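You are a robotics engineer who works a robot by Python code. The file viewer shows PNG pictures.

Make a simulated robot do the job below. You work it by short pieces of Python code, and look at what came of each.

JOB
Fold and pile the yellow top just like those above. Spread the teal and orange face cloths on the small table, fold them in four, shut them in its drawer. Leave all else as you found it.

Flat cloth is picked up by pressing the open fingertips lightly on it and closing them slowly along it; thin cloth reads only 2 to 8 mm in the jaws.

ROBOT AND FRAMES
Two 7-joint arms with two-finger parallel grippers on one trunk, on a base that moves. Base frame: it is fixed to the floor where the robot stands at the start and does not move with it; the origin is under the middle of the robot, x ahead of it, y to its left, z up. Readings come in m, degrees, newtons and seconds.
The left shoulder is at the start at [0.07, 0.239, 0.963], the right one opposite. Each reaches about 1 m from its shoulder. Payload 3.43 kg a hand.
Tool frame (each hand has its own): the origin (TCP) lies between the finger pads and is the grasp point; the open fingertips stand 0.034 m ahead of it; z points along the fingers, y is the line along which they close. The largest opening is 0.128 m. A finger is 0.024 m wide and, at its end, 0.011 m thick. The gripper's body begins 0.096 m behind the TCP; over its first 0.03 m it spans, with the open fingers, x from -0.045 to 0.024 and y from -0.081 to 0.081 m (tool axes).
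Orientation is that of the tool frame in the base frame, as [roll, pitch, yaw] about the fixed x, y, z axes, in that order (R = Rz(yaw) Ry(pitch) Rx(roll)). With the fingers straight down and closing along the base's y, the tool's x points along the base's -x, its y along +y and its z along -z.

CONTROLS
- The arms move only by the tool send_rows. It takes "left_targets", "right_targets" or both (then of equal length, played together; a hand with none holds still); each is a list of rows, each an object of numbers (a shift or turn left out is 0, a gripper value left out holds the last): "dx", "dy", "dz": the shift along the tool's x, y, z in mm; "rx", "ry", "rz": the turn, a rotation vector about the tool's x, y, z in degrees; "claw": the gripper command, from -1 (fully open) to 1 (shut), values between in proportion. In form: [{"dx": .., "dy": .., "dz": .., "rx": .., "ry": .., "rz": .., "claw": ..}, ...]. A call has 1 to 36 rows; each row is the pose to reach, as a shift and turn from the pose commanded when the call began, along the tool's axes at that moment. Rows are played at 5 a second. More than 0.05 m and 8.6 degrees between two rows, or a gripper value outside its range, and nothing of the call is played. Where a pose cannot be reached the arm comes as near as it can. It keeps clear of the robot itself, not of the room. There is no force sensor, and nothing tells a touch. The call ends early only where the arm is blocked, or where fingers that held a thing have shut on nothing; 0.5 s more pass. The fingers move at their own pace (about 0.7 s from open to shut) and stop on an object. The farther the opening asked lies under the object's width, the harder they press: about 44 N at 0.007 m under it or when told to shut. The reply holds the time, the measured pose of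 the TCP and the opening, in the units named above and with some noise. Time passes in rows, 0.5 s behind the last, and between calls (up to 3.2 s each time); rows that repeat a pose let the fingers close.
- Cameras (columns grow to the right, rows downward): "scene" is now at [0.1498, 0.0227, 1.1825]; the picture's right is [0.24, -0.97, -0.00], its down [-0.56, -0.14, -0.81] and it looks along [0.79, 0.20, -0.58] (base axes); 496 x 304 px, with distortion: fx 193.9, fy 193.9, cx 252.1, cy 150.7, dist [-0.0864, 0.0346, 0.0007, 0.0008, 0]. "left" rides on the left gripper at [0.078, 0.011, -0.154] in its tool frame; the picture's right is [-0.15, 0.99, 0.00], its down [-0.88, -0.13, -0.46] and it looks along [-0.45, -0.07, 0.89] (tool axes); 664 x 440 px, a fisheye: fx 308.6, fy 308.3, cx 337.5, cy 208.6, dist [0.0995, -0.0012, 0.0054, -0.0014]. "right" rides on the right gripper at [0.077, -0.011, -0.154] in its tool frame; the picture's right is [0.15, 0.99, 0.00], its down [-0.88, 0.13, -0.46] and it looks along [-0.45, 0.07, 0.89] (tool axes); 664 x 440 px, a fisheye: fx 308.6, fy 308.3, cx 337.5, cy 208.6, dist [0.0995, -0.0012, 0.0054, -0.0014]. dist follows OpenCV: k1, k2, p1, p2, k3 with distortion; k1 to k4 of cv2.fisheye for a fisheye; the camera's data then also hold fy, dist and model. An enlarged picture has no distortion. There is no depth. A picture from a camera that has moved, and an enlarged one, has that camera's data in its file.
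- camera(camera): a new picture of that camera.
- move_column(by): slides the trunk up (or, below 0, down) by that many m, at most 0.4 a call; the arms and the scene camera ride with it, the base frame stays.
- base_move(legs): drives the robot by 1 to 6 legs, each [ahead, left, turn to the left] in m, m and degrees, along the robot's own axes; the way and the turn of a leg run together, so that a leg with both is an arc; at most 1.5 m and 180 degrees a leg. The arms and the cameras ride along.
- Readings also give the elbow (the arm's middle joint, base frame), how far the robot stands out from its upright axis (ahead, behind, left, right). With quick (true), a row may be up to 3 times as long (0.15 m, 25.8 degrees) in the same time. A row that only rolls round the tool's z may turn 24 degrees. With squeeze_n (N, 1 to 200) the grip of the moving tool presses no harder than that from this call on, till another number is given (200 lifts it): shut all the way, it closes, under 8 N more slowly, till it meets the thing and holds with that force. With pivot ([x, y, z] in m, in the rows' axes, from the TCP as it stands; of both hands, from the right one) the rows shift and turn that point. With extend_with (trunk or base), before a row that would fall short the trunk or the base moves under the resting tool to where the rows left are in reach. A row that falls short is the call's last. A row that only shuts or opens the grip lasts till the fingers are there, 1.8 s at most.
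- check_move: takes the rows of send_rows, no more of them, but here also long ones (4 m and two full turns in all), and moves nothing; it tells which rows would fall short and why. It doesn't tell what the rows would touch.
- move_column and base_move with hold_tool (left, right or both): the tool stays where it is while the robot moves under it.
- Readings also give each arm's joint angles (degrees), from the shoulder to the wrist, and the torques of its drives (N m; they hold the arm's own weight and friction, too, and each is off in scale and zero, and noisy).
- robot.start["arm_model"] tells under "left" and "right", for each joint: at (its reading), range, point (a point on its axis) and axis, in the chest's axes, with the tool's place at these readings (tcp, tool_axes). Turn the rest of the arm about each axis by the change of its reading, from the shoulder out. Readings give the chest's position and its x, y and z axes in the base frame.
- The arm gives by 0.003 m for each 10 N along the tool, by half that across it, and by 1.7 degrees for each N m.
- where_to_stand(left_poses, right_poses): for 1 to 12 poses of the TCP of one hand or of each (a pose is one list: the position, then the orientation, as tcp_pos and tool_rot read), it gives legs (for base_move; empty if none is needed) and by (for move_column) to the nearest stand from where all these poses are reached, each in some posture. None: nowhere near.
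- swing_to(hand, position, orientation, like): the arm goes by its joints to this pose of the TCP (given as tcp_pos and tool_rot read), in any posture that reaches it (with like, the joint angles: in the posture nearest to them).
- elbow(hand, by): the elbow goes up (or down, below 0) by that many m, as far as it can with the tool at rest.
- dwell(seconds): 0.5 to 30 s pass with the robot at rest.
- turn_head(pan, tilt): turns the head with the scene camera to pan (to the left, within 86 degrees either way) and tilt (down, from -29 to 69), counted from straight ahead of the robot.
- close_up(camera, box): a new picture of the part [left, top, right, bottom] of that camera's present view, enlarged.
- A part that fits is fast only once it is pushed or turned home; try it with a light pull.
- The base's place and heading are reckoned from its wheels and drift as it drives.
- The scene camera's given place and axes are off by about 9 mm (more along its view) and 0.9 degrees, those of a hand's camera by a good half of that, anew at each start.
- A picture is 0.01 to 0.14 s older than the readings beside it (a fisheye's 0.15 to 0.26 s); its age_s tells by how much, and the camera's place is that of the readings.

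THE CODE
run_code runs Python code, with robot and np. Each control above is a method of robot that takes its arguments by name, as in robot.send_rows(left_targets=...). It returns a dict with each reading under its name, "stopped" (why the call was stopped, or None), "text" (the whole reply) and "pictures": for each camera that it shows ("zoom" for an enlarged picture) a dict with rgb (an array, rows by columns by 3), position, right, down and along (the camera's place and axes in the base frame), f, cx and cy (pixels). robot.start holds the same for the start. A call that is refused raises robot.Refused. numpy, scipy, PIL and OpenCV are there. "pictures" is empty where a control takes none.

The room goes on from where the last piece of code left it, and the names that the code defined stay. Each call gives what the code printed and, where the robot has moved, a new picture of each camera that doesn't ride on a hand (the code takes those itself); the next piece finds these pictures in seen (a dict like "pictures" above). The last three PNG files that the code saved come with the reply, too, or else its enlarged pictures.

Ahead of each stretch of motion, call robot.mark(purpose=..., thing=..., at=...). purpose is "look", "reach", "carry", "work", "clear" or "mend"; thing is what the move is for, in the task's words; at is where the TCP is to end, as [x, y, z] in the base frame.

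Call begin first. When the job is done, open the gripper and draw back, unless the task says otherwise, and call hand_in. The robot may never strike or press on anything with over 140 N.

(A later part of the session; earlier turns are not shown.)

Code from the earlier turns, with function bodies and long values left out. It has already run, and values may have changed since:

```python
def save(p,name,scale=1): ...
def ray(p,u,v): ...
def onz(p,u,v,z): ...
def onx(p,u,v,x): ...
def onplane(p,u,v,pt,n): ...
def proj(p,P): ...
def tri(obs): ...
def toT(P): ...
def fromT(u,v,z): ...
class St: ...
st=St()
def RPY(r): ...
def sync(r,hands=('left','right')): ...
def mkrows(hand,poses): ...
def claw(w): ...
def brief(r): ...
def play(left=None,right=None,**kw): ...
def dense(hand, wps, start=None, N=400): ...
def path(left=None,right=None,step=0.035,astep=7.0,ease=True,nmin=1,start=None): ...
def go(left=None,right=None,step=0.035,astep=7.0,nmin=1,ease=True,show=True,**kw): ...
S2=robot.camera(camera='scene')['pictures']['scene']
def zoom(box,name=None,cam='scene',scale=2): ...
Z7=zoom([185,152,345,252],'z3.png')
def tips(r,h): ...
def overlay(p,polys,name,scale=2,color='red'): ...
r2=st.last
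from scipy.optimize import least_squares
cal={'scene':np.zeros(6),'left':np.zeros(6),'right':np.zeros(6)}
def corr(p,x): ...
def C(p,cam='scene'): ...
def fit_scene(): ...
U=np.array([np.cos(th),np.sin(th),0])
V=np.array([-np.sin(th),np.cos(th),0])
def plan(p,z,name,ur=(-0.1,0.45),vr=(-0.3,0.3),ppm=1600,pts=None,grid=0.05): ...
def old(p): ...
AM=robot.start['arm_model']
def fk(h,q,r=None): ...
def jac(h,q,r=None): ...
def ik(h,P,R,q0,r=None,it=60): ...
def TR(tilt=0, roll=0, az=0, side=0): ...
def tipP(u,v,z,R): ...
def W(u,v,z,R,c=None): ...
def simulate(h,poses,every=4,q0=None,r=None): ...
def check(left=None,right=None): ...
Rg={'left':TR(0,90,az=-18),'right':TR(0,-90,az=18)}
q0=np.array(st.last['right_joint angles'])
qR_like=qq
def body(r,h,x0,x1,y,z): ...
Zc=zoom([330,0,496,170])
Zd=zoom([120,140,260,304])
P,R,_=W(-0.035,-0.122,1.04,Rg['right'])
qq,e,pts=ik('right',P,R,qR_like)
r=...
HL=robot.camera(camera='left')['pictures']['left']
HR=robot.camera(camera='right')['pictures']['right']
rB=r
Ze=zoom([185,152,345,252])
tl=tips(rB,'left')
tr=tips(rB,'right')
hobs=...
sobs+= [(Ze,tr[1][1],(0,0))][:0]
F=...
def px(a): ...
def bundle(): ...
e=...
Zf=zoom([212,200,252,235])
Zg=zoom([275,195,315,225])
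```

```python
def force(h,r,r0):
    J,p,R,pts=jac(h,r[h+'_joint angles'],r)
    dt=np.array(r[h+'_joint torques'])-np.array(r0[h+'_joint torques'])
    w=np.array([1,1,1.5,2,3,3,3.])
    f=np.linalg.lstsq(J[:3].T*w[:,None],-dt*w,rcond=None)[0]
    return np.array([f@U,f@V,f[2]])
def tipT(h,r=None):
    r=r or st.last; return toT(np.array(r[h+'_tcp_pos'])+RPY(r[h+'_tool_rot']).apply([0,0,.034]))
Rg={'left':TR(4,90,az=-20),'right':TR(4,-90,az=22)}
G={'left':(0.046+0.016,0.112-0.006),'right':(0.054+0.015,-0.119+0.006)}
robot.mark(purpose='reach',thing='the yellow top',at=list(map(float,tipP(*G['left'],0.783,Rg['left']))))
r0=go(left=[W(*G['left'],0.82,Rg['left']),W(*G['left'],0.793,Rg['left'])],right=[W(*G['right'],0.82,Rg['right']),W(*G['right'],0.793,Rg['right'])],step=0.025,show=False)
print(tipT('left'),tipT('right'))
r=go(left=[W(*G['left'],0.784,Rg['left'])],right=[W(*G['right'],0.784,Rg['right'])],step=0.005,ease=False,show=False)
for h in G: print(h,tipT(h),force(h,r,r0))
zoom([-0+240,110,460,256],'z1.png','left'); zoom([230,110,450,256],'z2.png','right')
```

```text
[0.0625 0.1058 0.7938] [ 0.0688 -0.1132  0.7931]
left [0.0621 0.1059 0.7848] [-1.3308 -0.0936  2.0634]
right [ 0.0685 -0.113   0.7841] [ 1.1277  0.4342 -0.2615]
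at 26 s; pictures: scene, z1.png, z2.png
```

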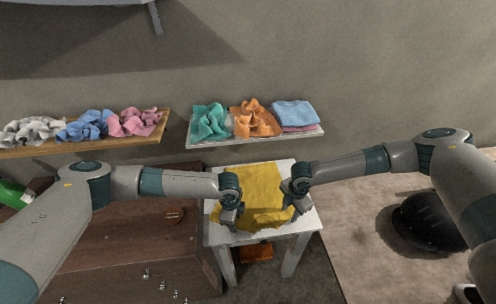

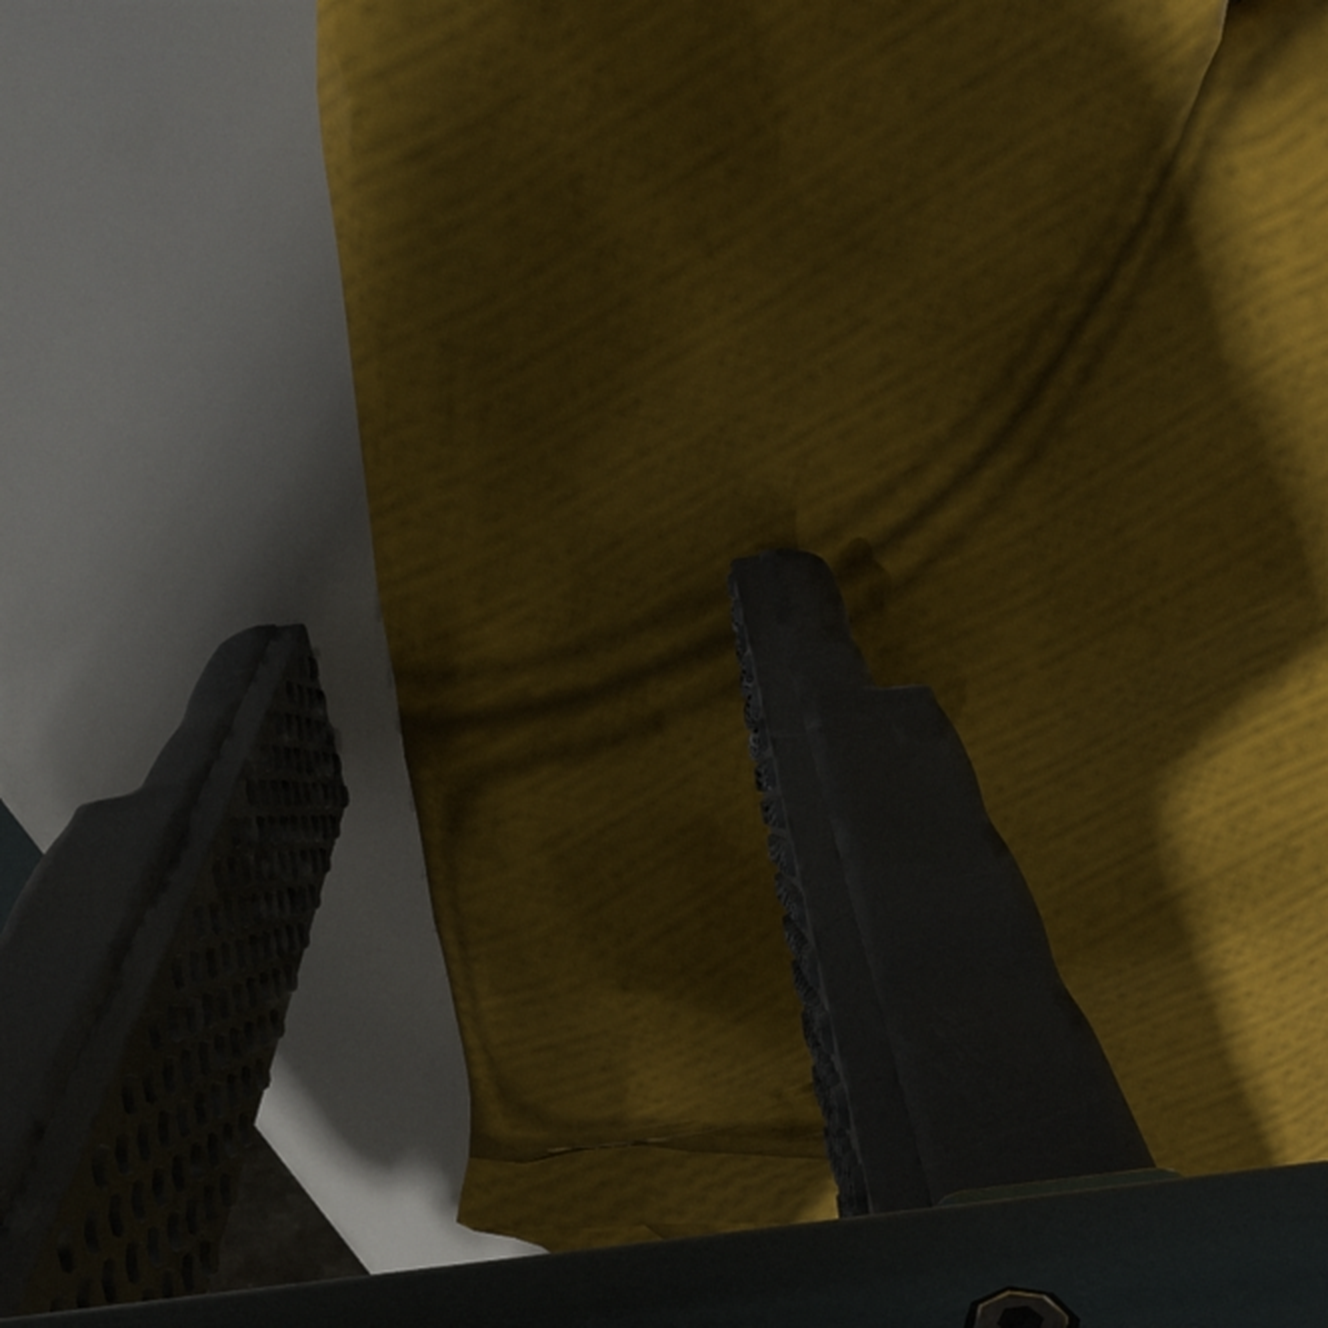

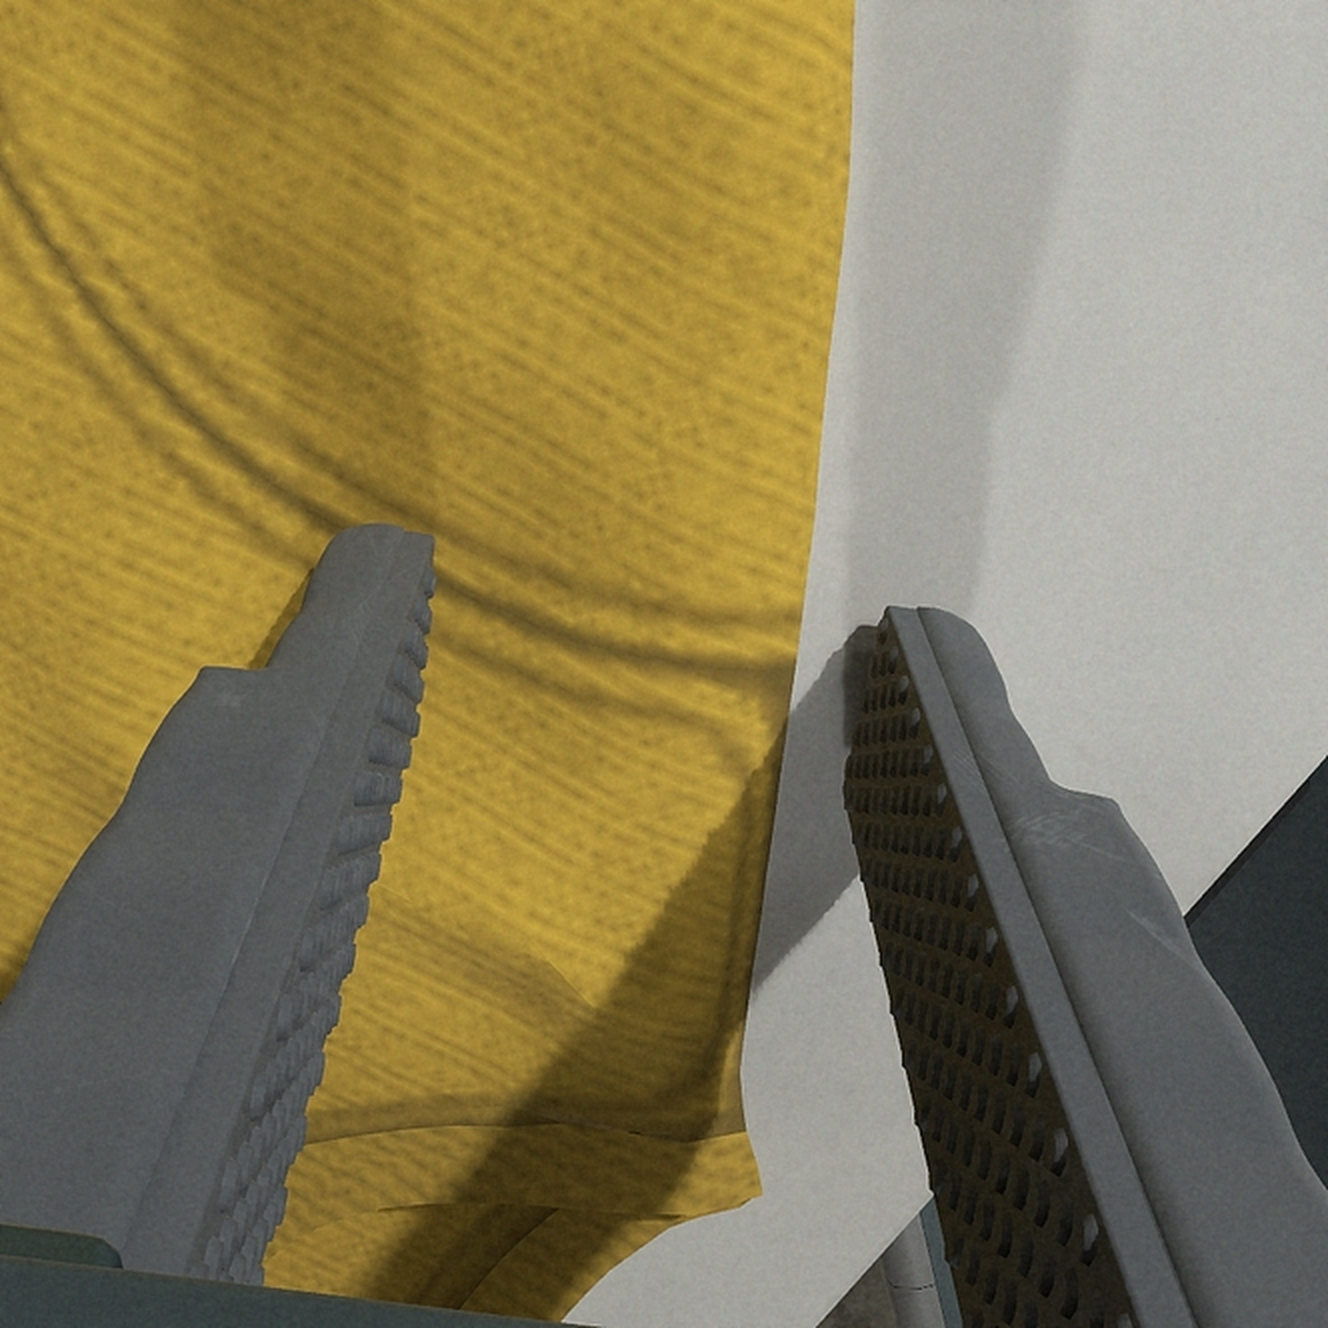

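```python
r=go(left=[W(*G['left'],0.7805,Rg['left'])],right=[W(*G['right'],0.7805,Rg['right'])],step=0.005,ease=False,show=False)
for h in G: print(h,tipT(h),force(h,r,r0))
zoom([230,110,450,256],'z2.png','right',1)
```

```text
left [0.062  0.1058 0.783 ] [-0.4904  1.2946  3.1297]
right [ 0.0684 -0.1138  0.7828] [ 1.2575 -1.6728  2.4172]
at 27 s; pictures: scene, z2.png
```

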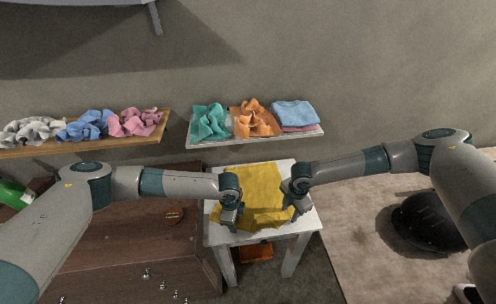

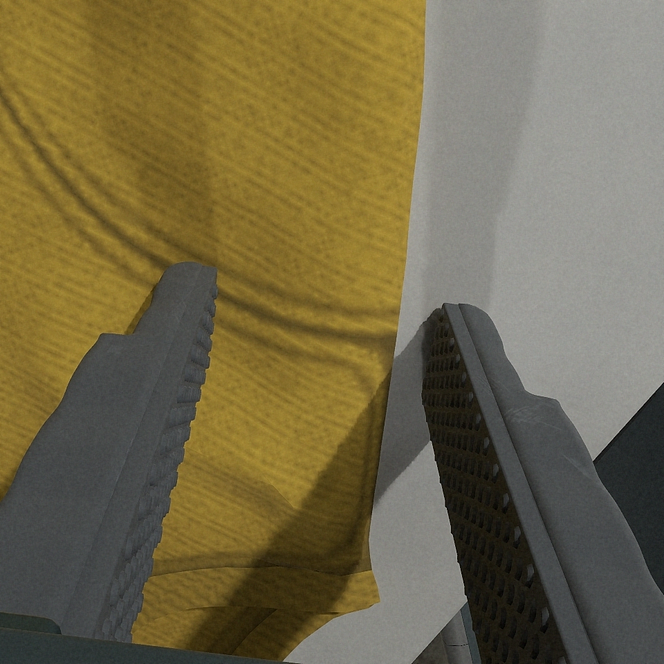

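```python
ZT=0.7808
def closerows(h,n=6,w0=None,w1=0.0,extra=1,dz=0):
    p,R=st.cmd[h]; c0=st.claw[h] if w0 is None else claw(w0)
    out=[(p+np.array([0,0,dz*(i+1)/n]),R,c0+(claw(w1)-c0)*(i+1)/n) for i in range(n)]
    return out+[out[-1]]*extra
r=play(left=closerows('left'),right=closerows('right')); brief(r)
zoom([240,110,460,256],'z1.png','left',1); zoom([230,110,450,256],'z2.png','right',1); zoom([185,152,345,252],'z3.png')
```

```text
t 31.0 stopped None
 left T[0.0602 0.1065 0.8164] rot[175.9   0.   75.5] w 0.0031 elbowT [-0.0029  0.4277  1.171 ] q[  71.4   16.3 -106.8   98.1   63.9  -70.2  -20.9]
 right T[ 0.0663 -0.1134  0.8163] rot[-175.7    0.   -62.6] w 0.0031 elbowT [-0.0615 -0.3975  1.214 ] q[  75.3   40.5 -112.6  107.3   63.6  -61.2  -35.3]
at 31 s; pictures: scene, z1.png, z2.png, z3.png
```

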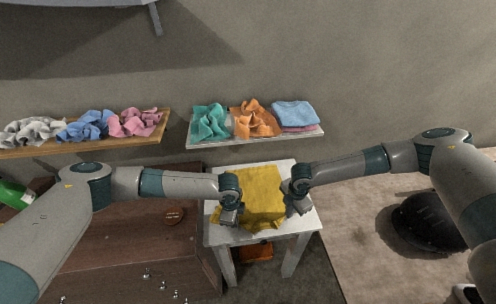

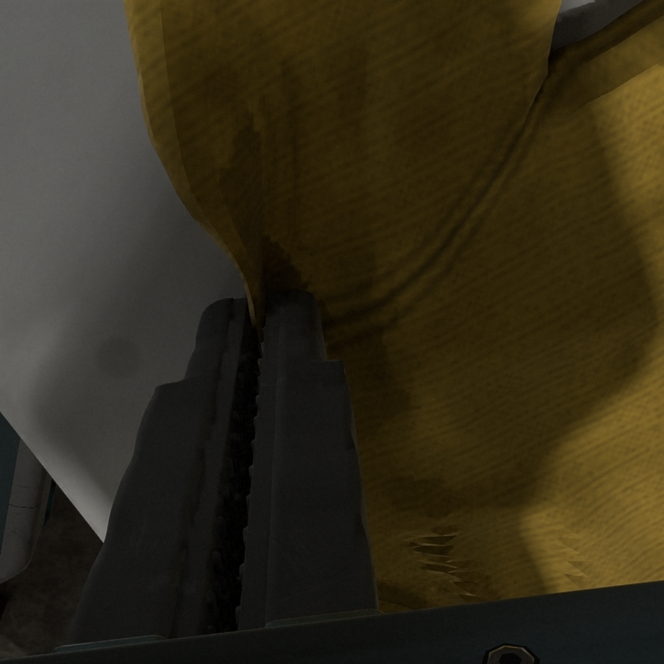

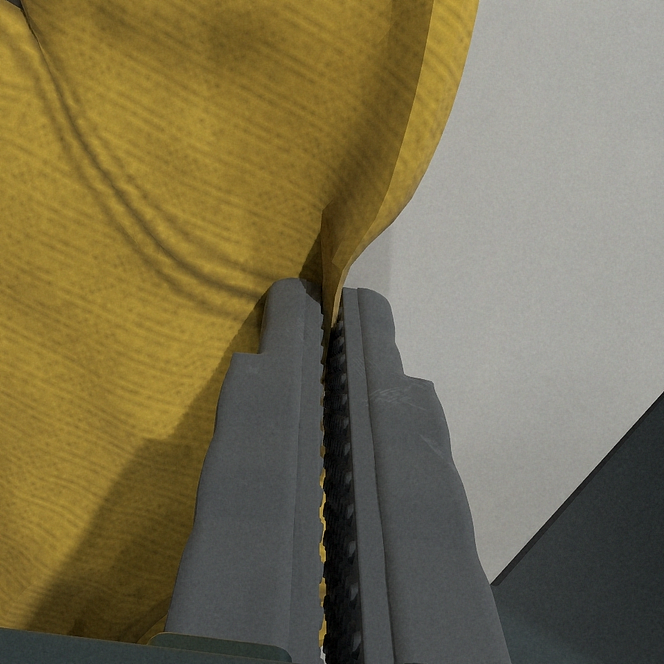

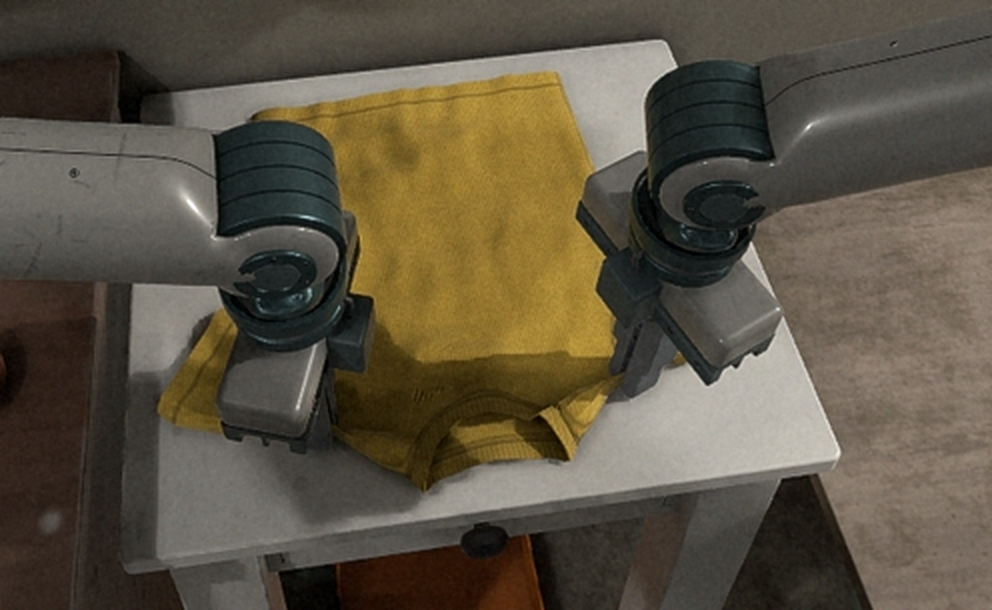

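```python
Lw=[W(0.05,0.107,0.85,TR(4,90,az=-12,side=-6)),W(0.01,0.109,0.98,TR(4,90,az=0,side=-13)),W(-0.04,0.11,1.10,TR(4,90,side=-13))]
Rw=[W(0.053,-0.113,0.85,TR(4,-90,az=13,side=6)),W(0.01,-0.111,0.98,TR(4,-90,az=0,side=15)),W(-0.04,-0.11,1.10,TR(4,-90,side=15))]
check(Lw,Rw)
robot.mark(purpose='work',thing='turn the yellow top over',at=list(map(float,Lw[-1][0])))
r=go(Lw,Rw,step=0.028)
zoom([165,100,365,260],'z3.png')
save(robot.camera(camera='left')['pictures']['left'],'z1.png'); save(robot.camera(camera='right')['pictures']['right'],'z2.png')
```

```text
every row is in reach
t 34.5 stopped None
 left T[-0.0423  0.1171  1.1335] rot[175.7  13.1  94.5] w 0.0031 elbowT [-0.0036  0.5041  1.34  ] q[ 93.5  27.1 -84.  133.   89.8 -81.9  15.6]
 right T[-0.0429 -0.1191  1.1328] rot[-176.    14.8  -83.3] w 0.0031 elbowT [-0.1609 -0.5025  1.358 ] q[101.7  61.1 -93.7 139.7  97.6 -74.7 -11.9]
at 36 s; pictures: scene, z3.png, z1.png, z2.png
```

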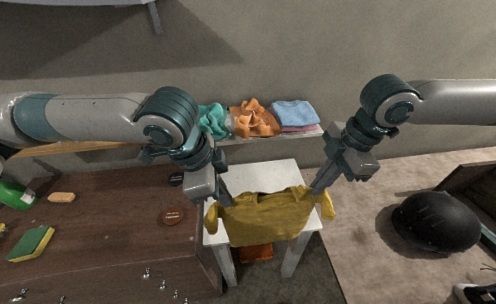

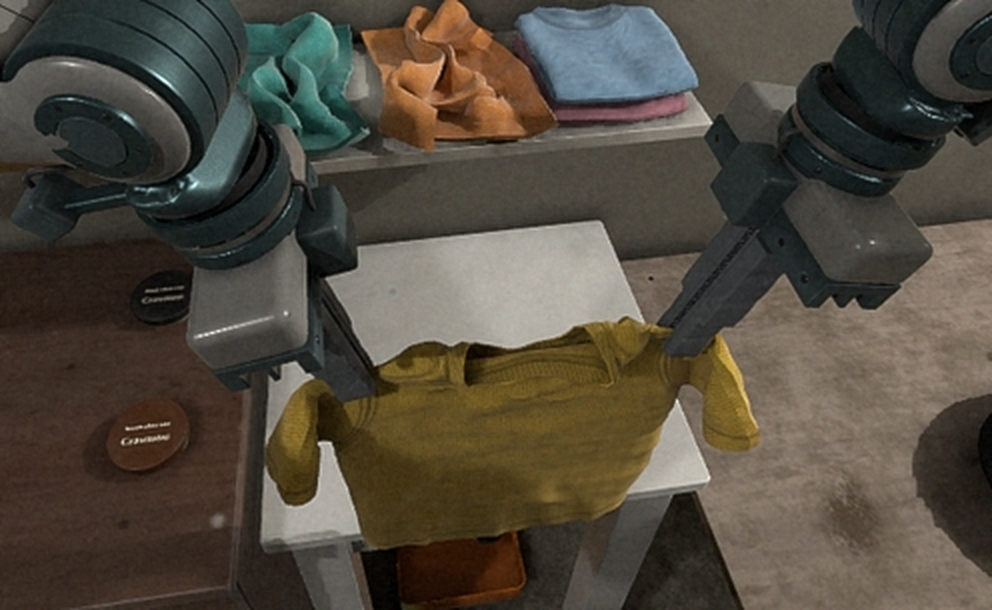

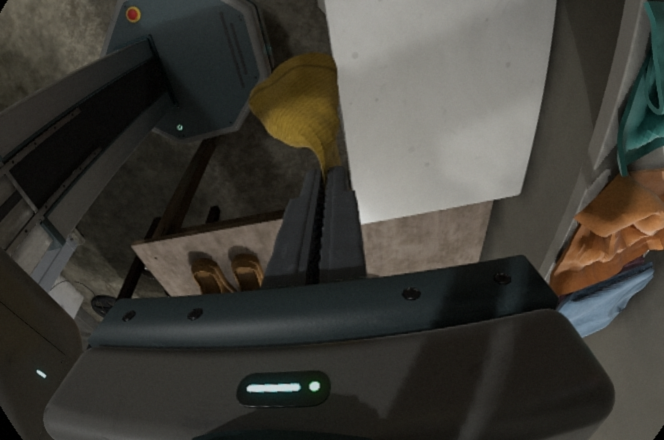

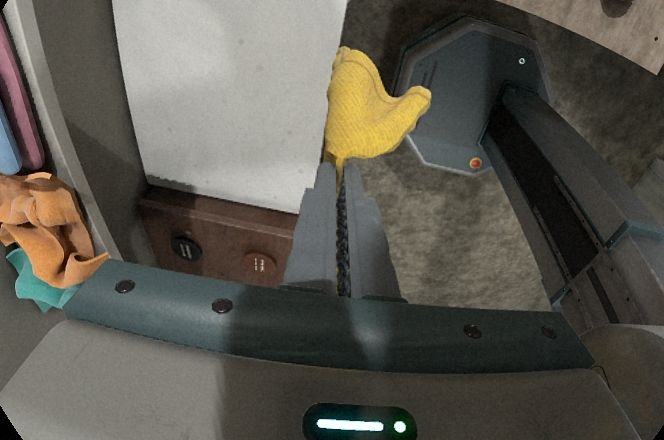

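```python
BOX={'shelf':((0.193,-0.24,1.082),(0.40,0.24,1.102)),'wall':((0.40,-2,0),(0.6,2,2.5)),'dresser':((-0.06,0.247,0),(0.4,1.1,0.85)),'tin':((0.10,0.29,0.85),(0.33,0.39,0.88)),
'table':((-0.004,-0.235,0.76),(0.39,0.235,0.781)),'shelfL':((0.19,0.30,1.09),(0.4,1.0,1.18)),'high':((0.14,0.2,1.42),(0.4,1.1,1.55)),'big':((-0.65,-1.5,0.6),(0.4,-0.27,0.70)),
'brR':((0.33,-0.17,0.99),(0.4,-0.12,1.09)),'brL':((0.33,0.12,0.99),(0.4,0.2,1.09))}
def spheres(h,P,R,pts,c=None):
    S=[]
    for s in np.linspace(0,1,8): S.append((pts[3]+(pts[5]-pts[3])*s,0.058,'fore'))
    for s in np.linspace(0.3,1,5): S.append((pts[1]+(pts[3]-pts[1])*s,0.07,'upper'))
    S.append((P+R.apply([0,0,-0.236]),0.06,'wrist')); S.append((P+R.apply([0,0,-0.175]),0.045,'neck'))
    for y in (-0.055,-0.02,0.02,0.055):
        for z in (-0.108,-0.135): S.append((P+R.apply([0,y,z]),0.027,'body'))
    S.append((P+R.apply([-0.035,0,-0.12]),0.02,'body'))
    S.append((P+R.apply([0.085,0.011 if h=='left' else -0.011,-0.165]),0.025,'cam'))
    w=0.064*(1-(c if c is not None else -1))
    for s in (1,-1):
        for z in (-0.08,-0.05,-0.02): S.append((P+R.apply([0,s*(w/2+0.009),z]),0.014,'finger'))
    return S
def clear(o,skip=(),q0=None,r=None,verbose=True):
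    res={};sp={}
    for h,ps in o.items():
        sim=simulate(h,ps,0,q0=None if q0 is None else q0[h],r=r); sp[h]=[]
        qs=np.array([s[0] for s in sim]); rg=np.array(AM[h]['range'])
        m=np.minimum(qs-rg[:,0],rg[:,1]-qs).min(0); print(h,'joint margins',m.round(0),'end',qs[-1].round(0))
        for i,((P,R,c),(q,pts)) in enumerate(zip(ps,sim)):
            S=spheres(h,P,R,pts,c); sp[h].append(S)
            for X,rad,n in S:
                t=toT(X)
                for b,(lo,hi) in BOX.items():
                    if b in skip: continue
                    d=np.linalg.norm(np.maximum(0,np.maximum(np.array(lo)-t,t-np.array(hi))))-rad
                    if b=='table' and n=='finger': continue
                    if d<res.get((h,b),(9,))[0]: res[(h,b)]=(round(d,3),n,i)
    if len(sp)==2:
        for i,(A,B) in enumerate(zip(sp['left'],sp['right'])):
            XA=np.array([a[0] for a in A]);XB=np.array([a[0] for a in B]);D=np.linalg.norm(XA[:,None]-XB[None],axis=2)-np.array([a[1] for a in A])[:,None]-np.array([a[1] for a in B])[None]
            k=np.unravel_index(D.argmin(),D.shape)
            if D.min()<res.get(('arms',),(9,))[0]: res[('arms',)]=(round(D.min(),3),A[k[0]][2],B[k[1]][2],i)
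    print({k:(float(v[0]),)+v[1:] for k,v in res.items() if v[0]<0.06})
wp=[(-0.02,1.05,12),(0.075,0.985,32),(0.17,0.905,43),(0.26,0.85,46),(0.33,0.825,46)]
Lw=[W(u,0.11,z,TR(t,90,side=-11)) for u,z,t in wp]; Rw=[W(u,-0.11,z,TR(t,-90,side=13)) for u,z,t in wp]
o=path(Lw,Rw,step=0.025); clear(o); check(Lw,Rw)
```

```text
left joint margins [ 78.  39.  38.   9.  78.  31. 152.] end [  71.   16. -109.   78.   21.  -45.    7.]
right joint margins [ 70.  61.  43.   1.  71.  42. 161.] end [  69.   38. -104.   84.   21.  -31.   -4.]
{('left', 'shelf'): (0.031, 'wrist', 20), ('left', 'shelfL'): (0.057, 'fore', 20), ('left', 'brL'): (0.041, 'body', 20), ('right', 'shelf'): (0.031, 'wrist', 20), ('right', 'brR'): (0.041, 'body', 20)}
every row is in reach
at 36 s; pictures: scene
```

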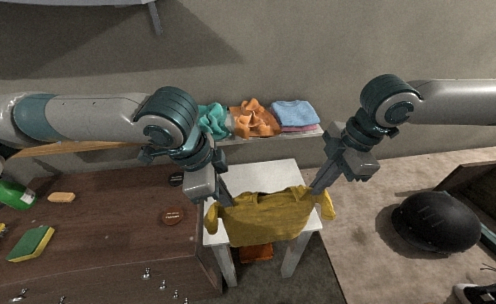

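```python
wp=[(-0.015,1.05,11),(0.08,0.985,32),(0.17,0.905,44),(0.25,0.855,49),(0.315,0.828,50)]
Lw=[W(u,0.11,z,TR(t,90,side=-11)) for u,z,t in wp]; Rw=[W(u,-0.11,z,TR(t,-90,side=13)) for u,z,t in wp]
robot.mark(purpose='work',thing='turn the yellow top over',at=list(map(float,Lw[-1][0])))
r=go(Lw,Rw,step=0.025)
Zh=zoom([175,140,355,255],'z3.png')
save(robot.camera(camera='left')['pictures']['left'],'z1.png',1.5); save(robot.camera(camera='right')['pictures']['right'],'z2.png',1.5)
```

```text
t 40.6 stopped None
 left T[0.2893 0.1158 0.8498] rot[129.6   6.9  86.7] w 0.0031 elbowT [-0.0109  0.4385  1.156 ] q[  69.4   17.8 -108.2   83.4   12.1  -50.2   11.6]
 right T[ 0.2892 -0.1177  0.8494] rot[-129.5    8.4  -74.8] w 0.0031 elbowT [-0.0827 -0.3985  1.161 ] q[  65.    40.9 -100.9   89.6    9.7  -35.1    2.2]
at 43 s; pictures: scene, z3.png, z1.png, z2.png
```

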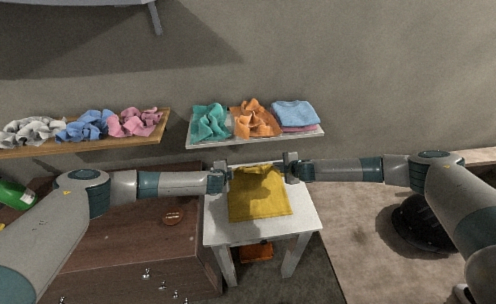

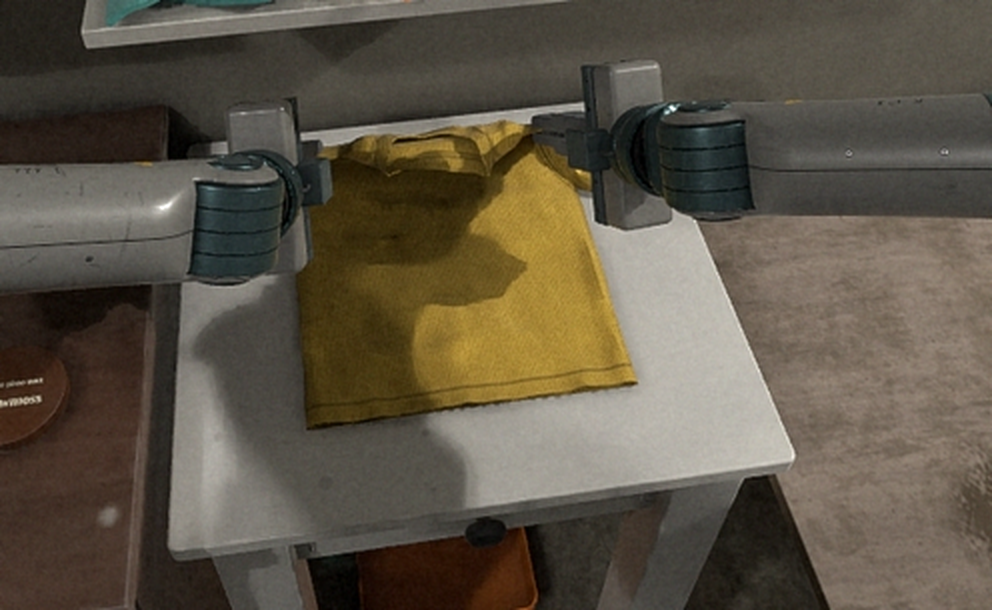

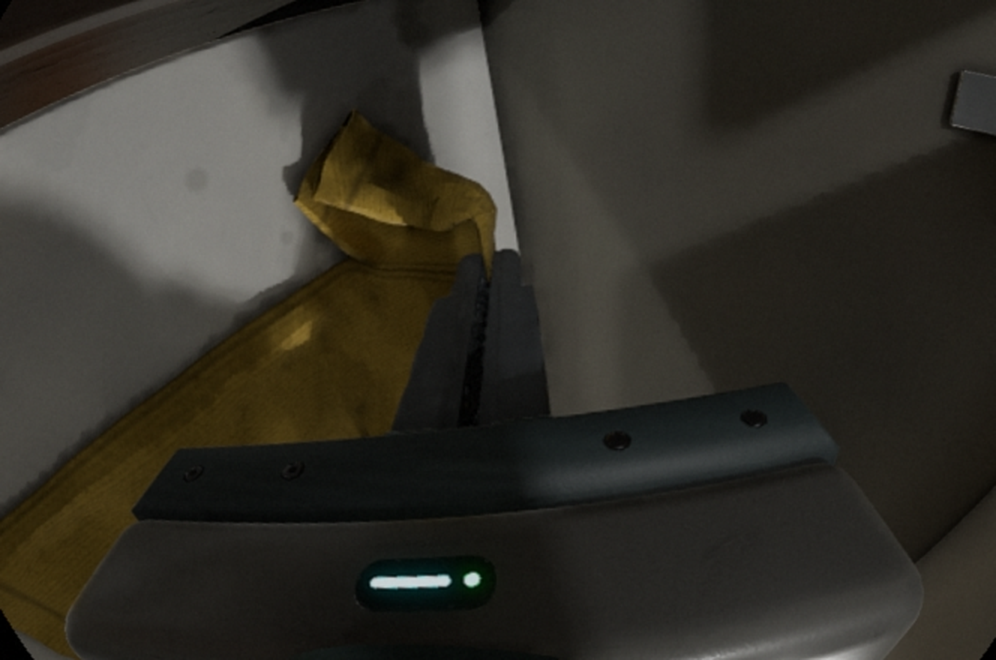

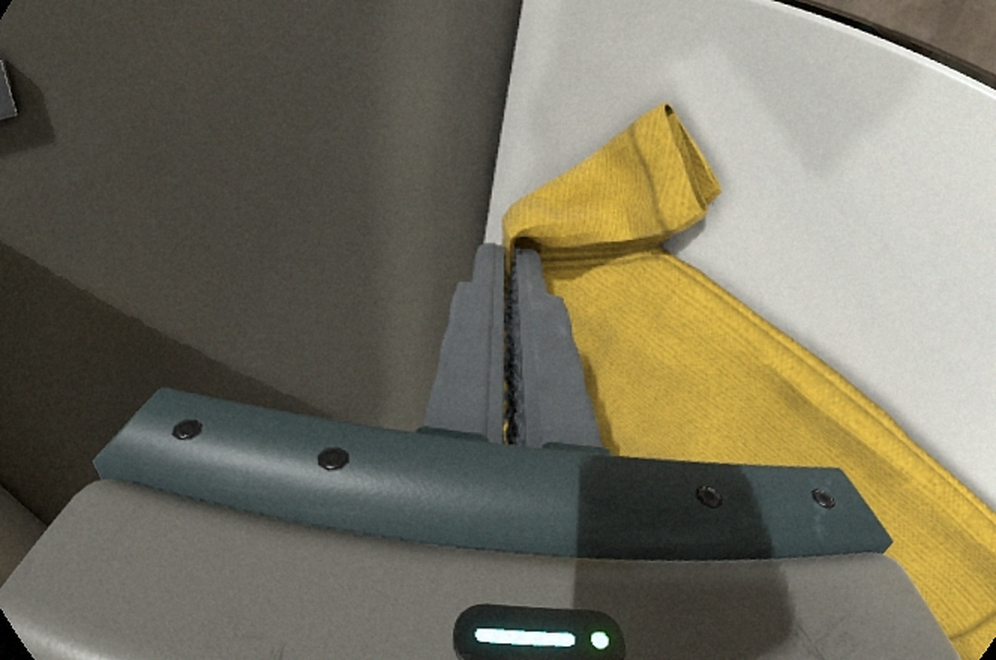

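```python
print([toT(onz(C(Zh),u/2,v/2,0.784)) for u,v in [(307,428),(637,385)]])
HL2=robot.camera(camera='left')['pictures']['left'];HR2=robot.camera(camera='right')['pictures']['right']
print('table back edge',toT(onz(C(HL2,'left'),495/1.5,100/1.5,ZT)),toT(onz(C(HR2,'right'),510/1.5,100/1.5,ZT)))
print('bracket foot',toT(onplane(C(HL2,'left'),953/1.5,100/1.5,fromT(0.395,0,0),U)),toT(onplane(C(HR2,'right'),12/1.5,90/1.5,fromT(0.395,0,0),U)))
print('pit',toT(onz(C(HL2,'left'),345/1.5,260/1.5,0.785)),toT(onz(C(HR2,'right'),665/1.5,252/1.5,0.785)))
BOX['brR']=((0.375,-0.19,0.97),(0.4,-0.12,1.09));BOX['brL']=((0.375,0.12,0.97),(0.4,0.2,1.09));BOX['wall']=((0.395,-2,0),(0.6,2,2.5))
wp=[(0.318,0.812,45,1),(0.33,0.812,45,claw(0.026)),(0.368,0.818,48,claw(0.026))]
Lw=[W(u,0.11,z,TR(t,90,side=-11),c) for u,z,t,c in wp]; Rw=[W(u,-0.11,z,TR(t,-90,side=13),c) for u,z,t,c in wp]
o=path(Lw,Rw,step=0.012); clear(o); check(Lw,Rw)
```

```text
[array([0.0724, 0.1303, 0.784 ]), array([ 0.069 , -0.1318,  0.784 ])]
table back edge [0.3897 0.1674 0.7808] [ 0.3824 -0.1628  0.7808]
bracket foot [0.395  0.1858 0.9886] [ 0.395  -0.1903  0.9906]
pit [0.2718 0.1326 0.785 ] [ 0.2688 -0.1369  0.785 ]
left joint margins [ 99.  36.  37.  63. 142.  67. 162.] end [  70.   13. -109.   68.   21.  -40.    6.]
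right joint margins [101.  57.  41.  57. 143.  82. 169.] end [  69.   34. -105.   75.   20.  -26.   -3.]
{('left', 'shelf'): (0.02, 'fore', 6), ('left', 'wall'): (0.038, 'finger', 6), ('left', 'shelfL'): (0.043, 'fore', 6), ('left', 'brL'): (0.049, 'body', 6), ('right', 'shelf'): (0.024, 'fore', 6), ('right', 'wall'): (0.037, 'finger', 6), ('right', 'brR'): (0.048, 'body', 6)}
every row is in reach
at 44 s; pictures: scene
```

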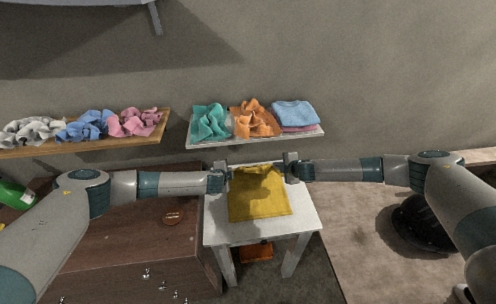

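```python
wp=[(0.322,0.812,47,1),(0.328,0.811,47,claw(0.024)),(0.368,0.818,51,claw(0.024))]
Lw=[W(u,0.11,z,TR(t,90,side=-11),c) for u,z,t,c in wp]; Rw=[W(u,-0.11,z,TR(t,-90,side=13),c) for u,z,t,c in wp]
robot.mark(purpose='work',thing='lay the yellow top flat',at=list(map(float,Lw[-1][0])))
a=path(Lw[:1],Rw[:1],step=0.01,ease=False)
b={'left':[Lw[1],Lw[1]],'right':[Rw[1],Rw[1]]}
c=path(Lw[2:],Rw[2:],step=0.01,ease=False,start={'left':Lw[1],'right':Rw[1]})
def cat(*os): return {h:sum([list(o[h]) for o in os],[]) for h in os[0]}
r=play(**cat(a,b,c)); brief(r)
def look(box=[175,140,355,255]):
    global HLc,HRc,Zs
    Zs=zoom(box,'z3.png')
    HLc=robot.camera(camera='left')['pictures']['left'];HRc=robot.camera(camera='right')['pictures']['right']
    save(HLc,'z1.png',1.5); save(HRc,'z2.png',1.5)
look()
```

```text
t 45.9 stopped None
 left T[0.3425 0.1163 0.8394] rot[128.3   7.   86.7] w 0.0241 elbowT [-0.0066  0.4089  1.151 ] q[  68.9   13.8 -107.9   70.1   13.2  -41.4    9.7]
 right T[ 0.3414 -0.1185  0.8388] rot[-128.3    8.1  -74.4] w 0.0241 elbowT [-0.0625 -0.3663  1.154 ] q[  65.2   35.7 -100.5   77.    11.9  -27.7   -0.3]
at 46 s; pictures: scene, z3.png, z1.png, z2.png
```

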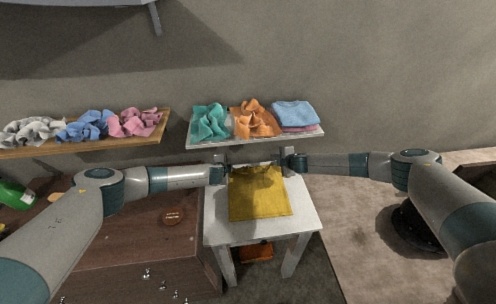

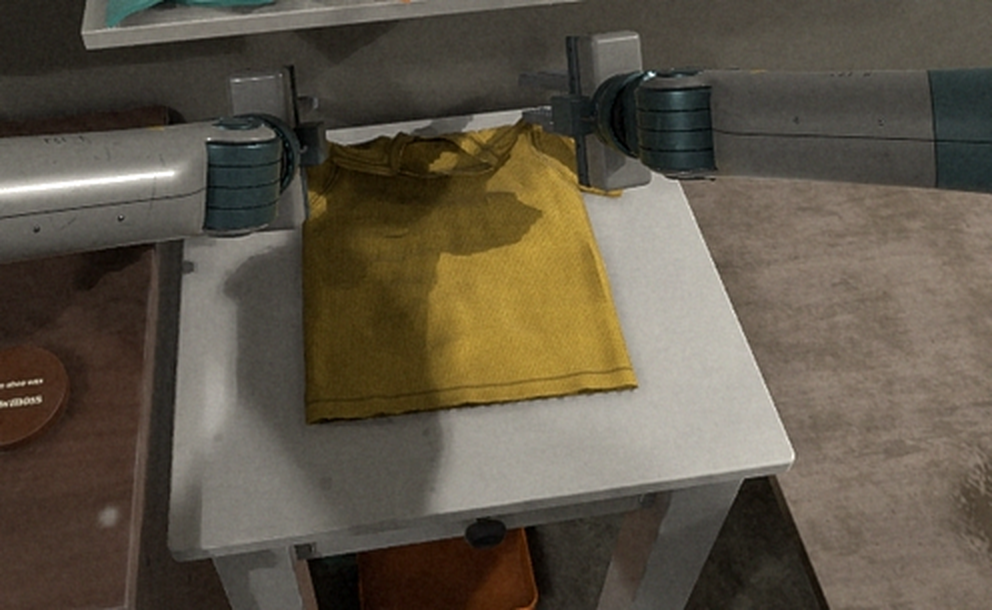

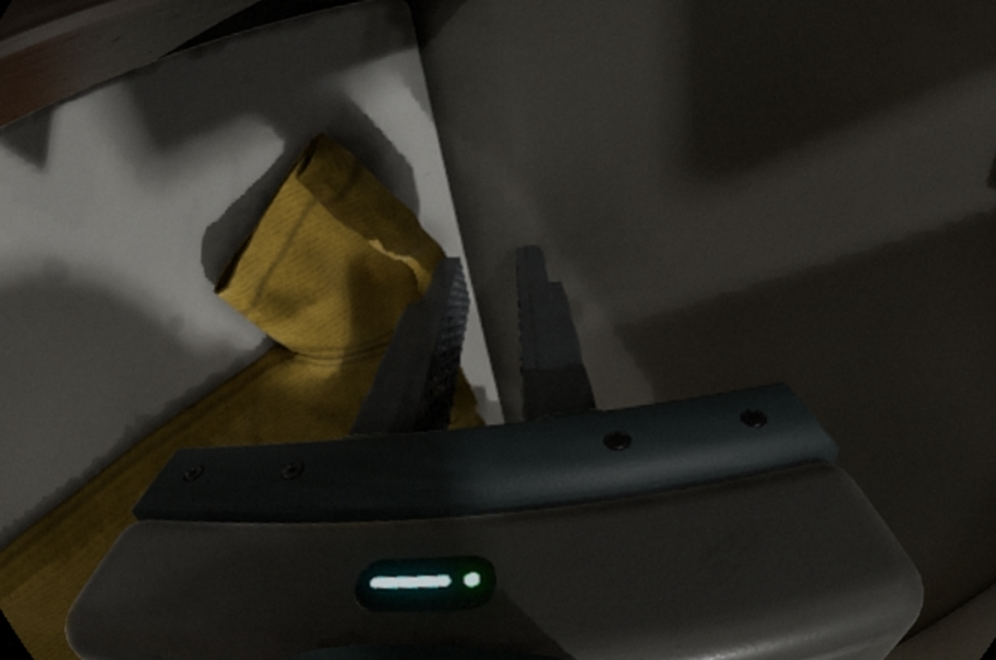

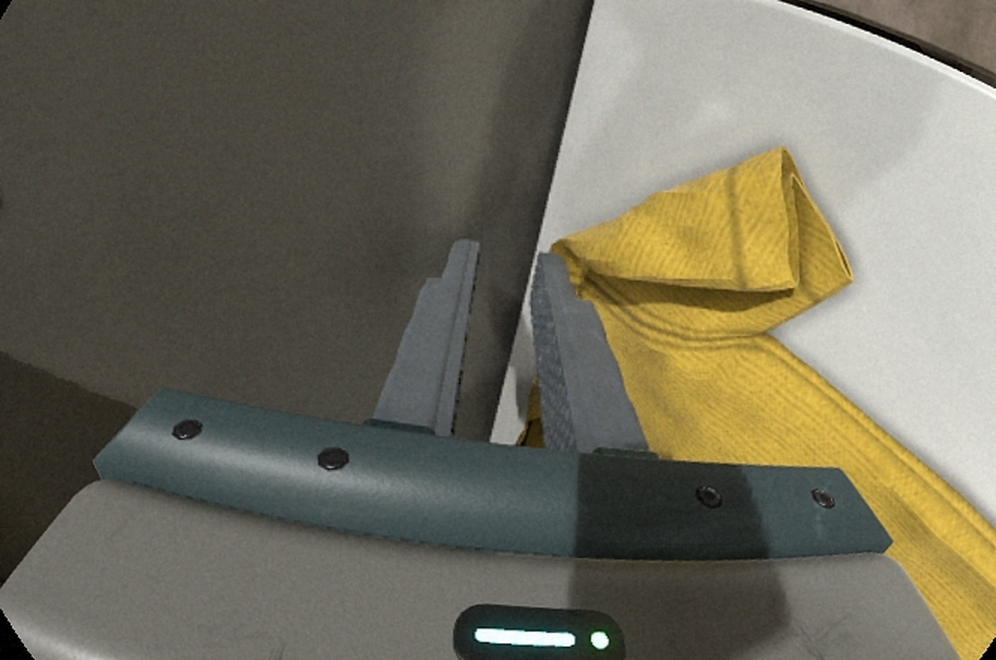

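```python
Rh={'left':TR(10,90,side=0),'right':TR(10,-90,side=0)}
wp=[(0.355,0.838,54,-11,13),(0.27,0.86,50,-9,10),(0.16,0.85,28,-4,4),(0.105,0.81,10,0,0)]
Lw=[W(u,0.11,z,TR(t,90,side=sl),claw(0.024)) for u,z,t,sl,sr in wp]; Rw=[W(u,-0.11,z,TR(t,-90,side=sr),claw(0.024)) for u,z,t,sl,sr in wp]
o=path(Lw,Rw,step=0.03); clear(o); check(Lw,Rw)
robot.mark(purpose='reach',thing='the hem of the yellow top',at=list(map(float,Lw[-1][0])))
r=play(**o); brief(r); r0=r
look([205,155,315,222])
```

```text
left joint margins [ 95.  38.  39.  40. 104.  43. 160.] end [  74.   16. -106.   97.   60.  -72.   -1.]
right joint margins [ 95.  60.  39.  31. 105.  49. 160.] end [  75.   41. -108.  108.   59.  -66.  -12.]
{('left', 'shelf'): (0.036, 'fore', 0), ('left', 'wall'): (0.05, 'finger', 0), ('left', 'shelfL'): (0.057, 'fore', 0), ('right', 'shelf'): (0.041, 'wrist', 0), ('right', 'wall'): (0.05, 'finger', 0)}
every row is in reach
t 49.0 stopped None
 left T[0.0989 0.1099 0.8441] rot[169.9   0.   95.4] w 0.0241 elbowT [0.0031 0.4271 1.189 ] q[  74.    16.2 -105.8   98.2   60.2  -72.5   -0.2]
 right T[ 0.0986 -0.1103  0.8437] rot[-169.8    0.   -84.6] w 0.0241 elbowT [-0.0615 -0.3975  1.214 ] q[  75.    40.7 -107.8  108.6   58.1  -65.8  -11.6]
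at 49 s; pictures: scene, z3.png, z1.png, z2.png
```

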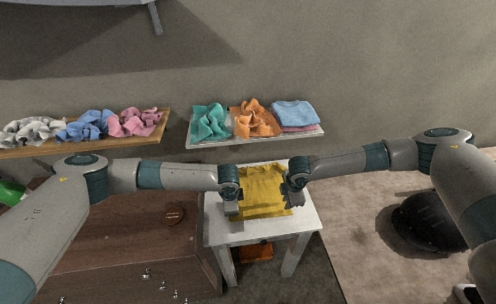

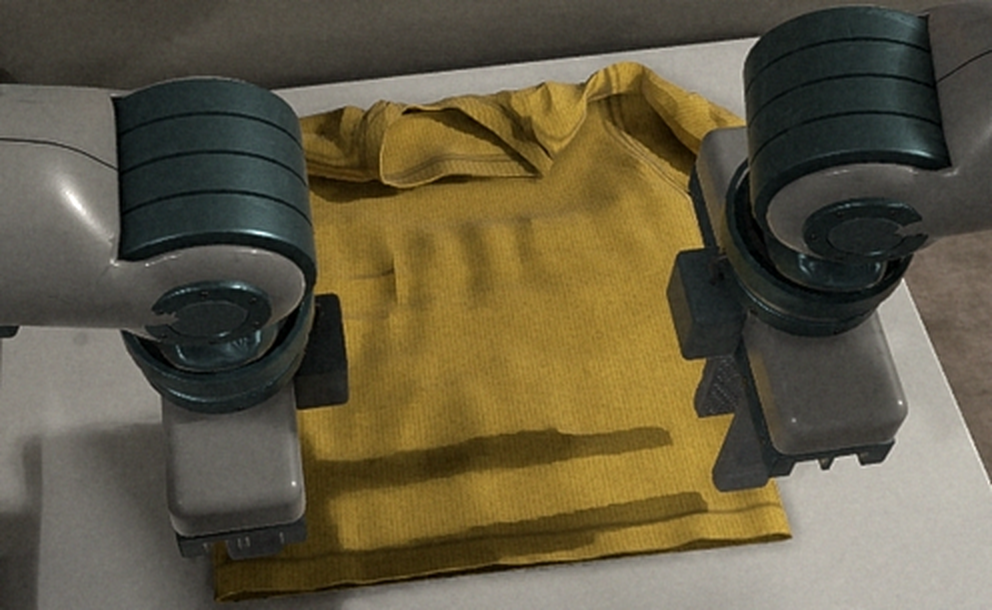

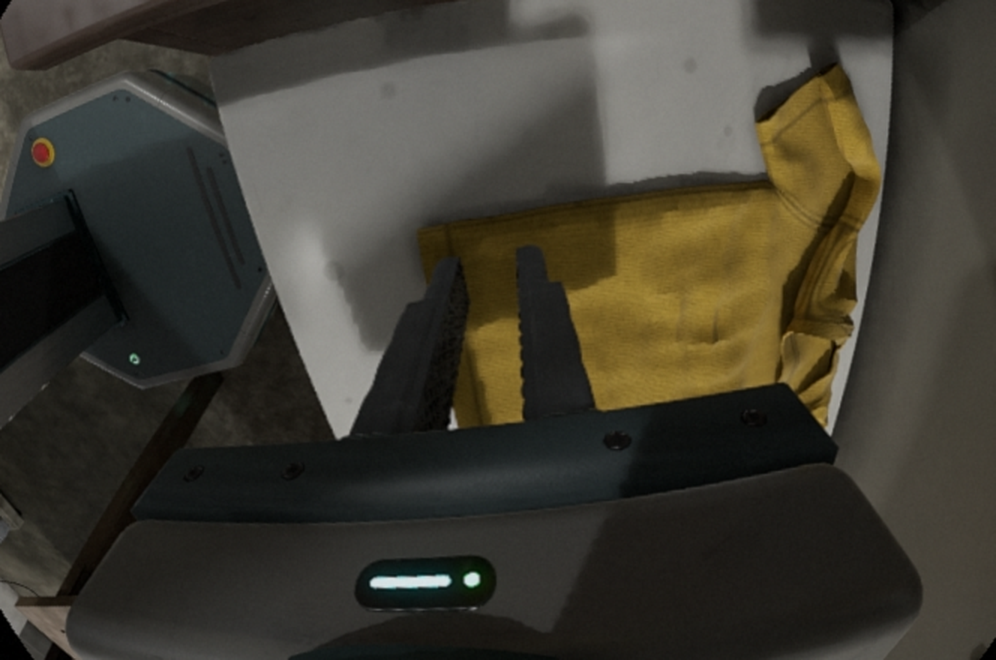

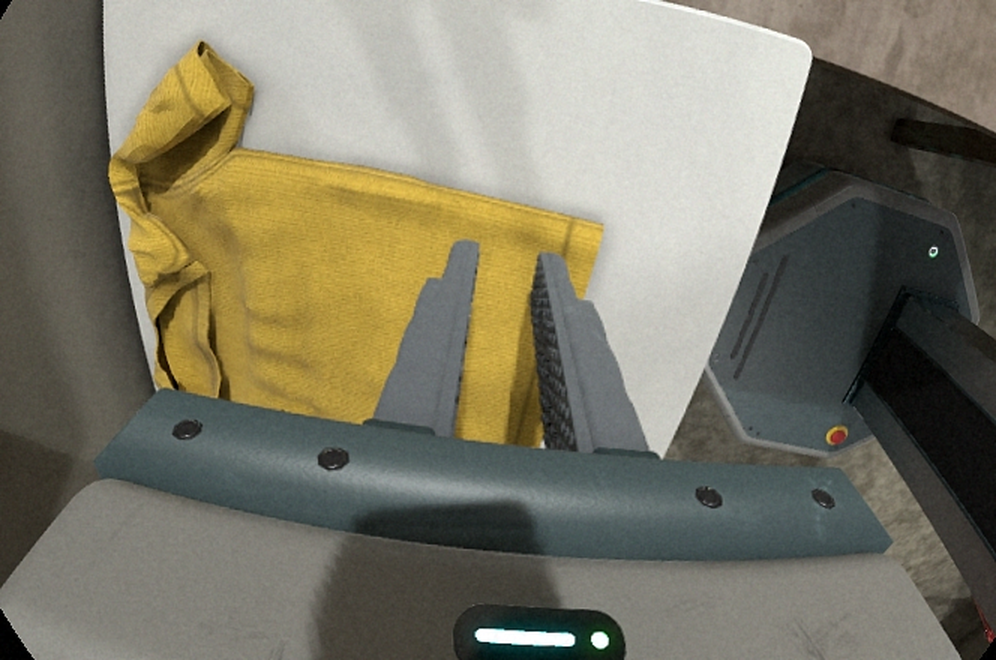

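```python
Rl,Rr=TR(1,90),TR(1,-90)
a=path([W(0.105,0.116,0.793,Rl),W(0.105,0.116,0.7815,Rl)],[W(0.102,-0.117,0.793,Rr),W(0.102,-0.117,0.7815,Rr)],step=0.01)
b=path([W(0.033,0.117,0.7815,Rl)],[W(0.033,-0.116,0.7815,Rr)],step=0.014,start={h:a[h][-1] for h in a})
robot.mark(purpose='work',thing='slide the yellow top nearer',at=list(map(float,b['left'][-1][0])))
r=play(**cat(a,b))
for h in G: print(h,tipT(h),force(h,r,r0))
look([205,160,320,232])
```

```text
left [0.0342 0.1163 0.7833] [ 3.1316 -0.6309  5.5317]
right [ 0.0331 -0.1161  0.7831] [3.5167 0.6066 0.3576]
at 52 s; pictures: scene, z3.png, z1.png, z2.png
```

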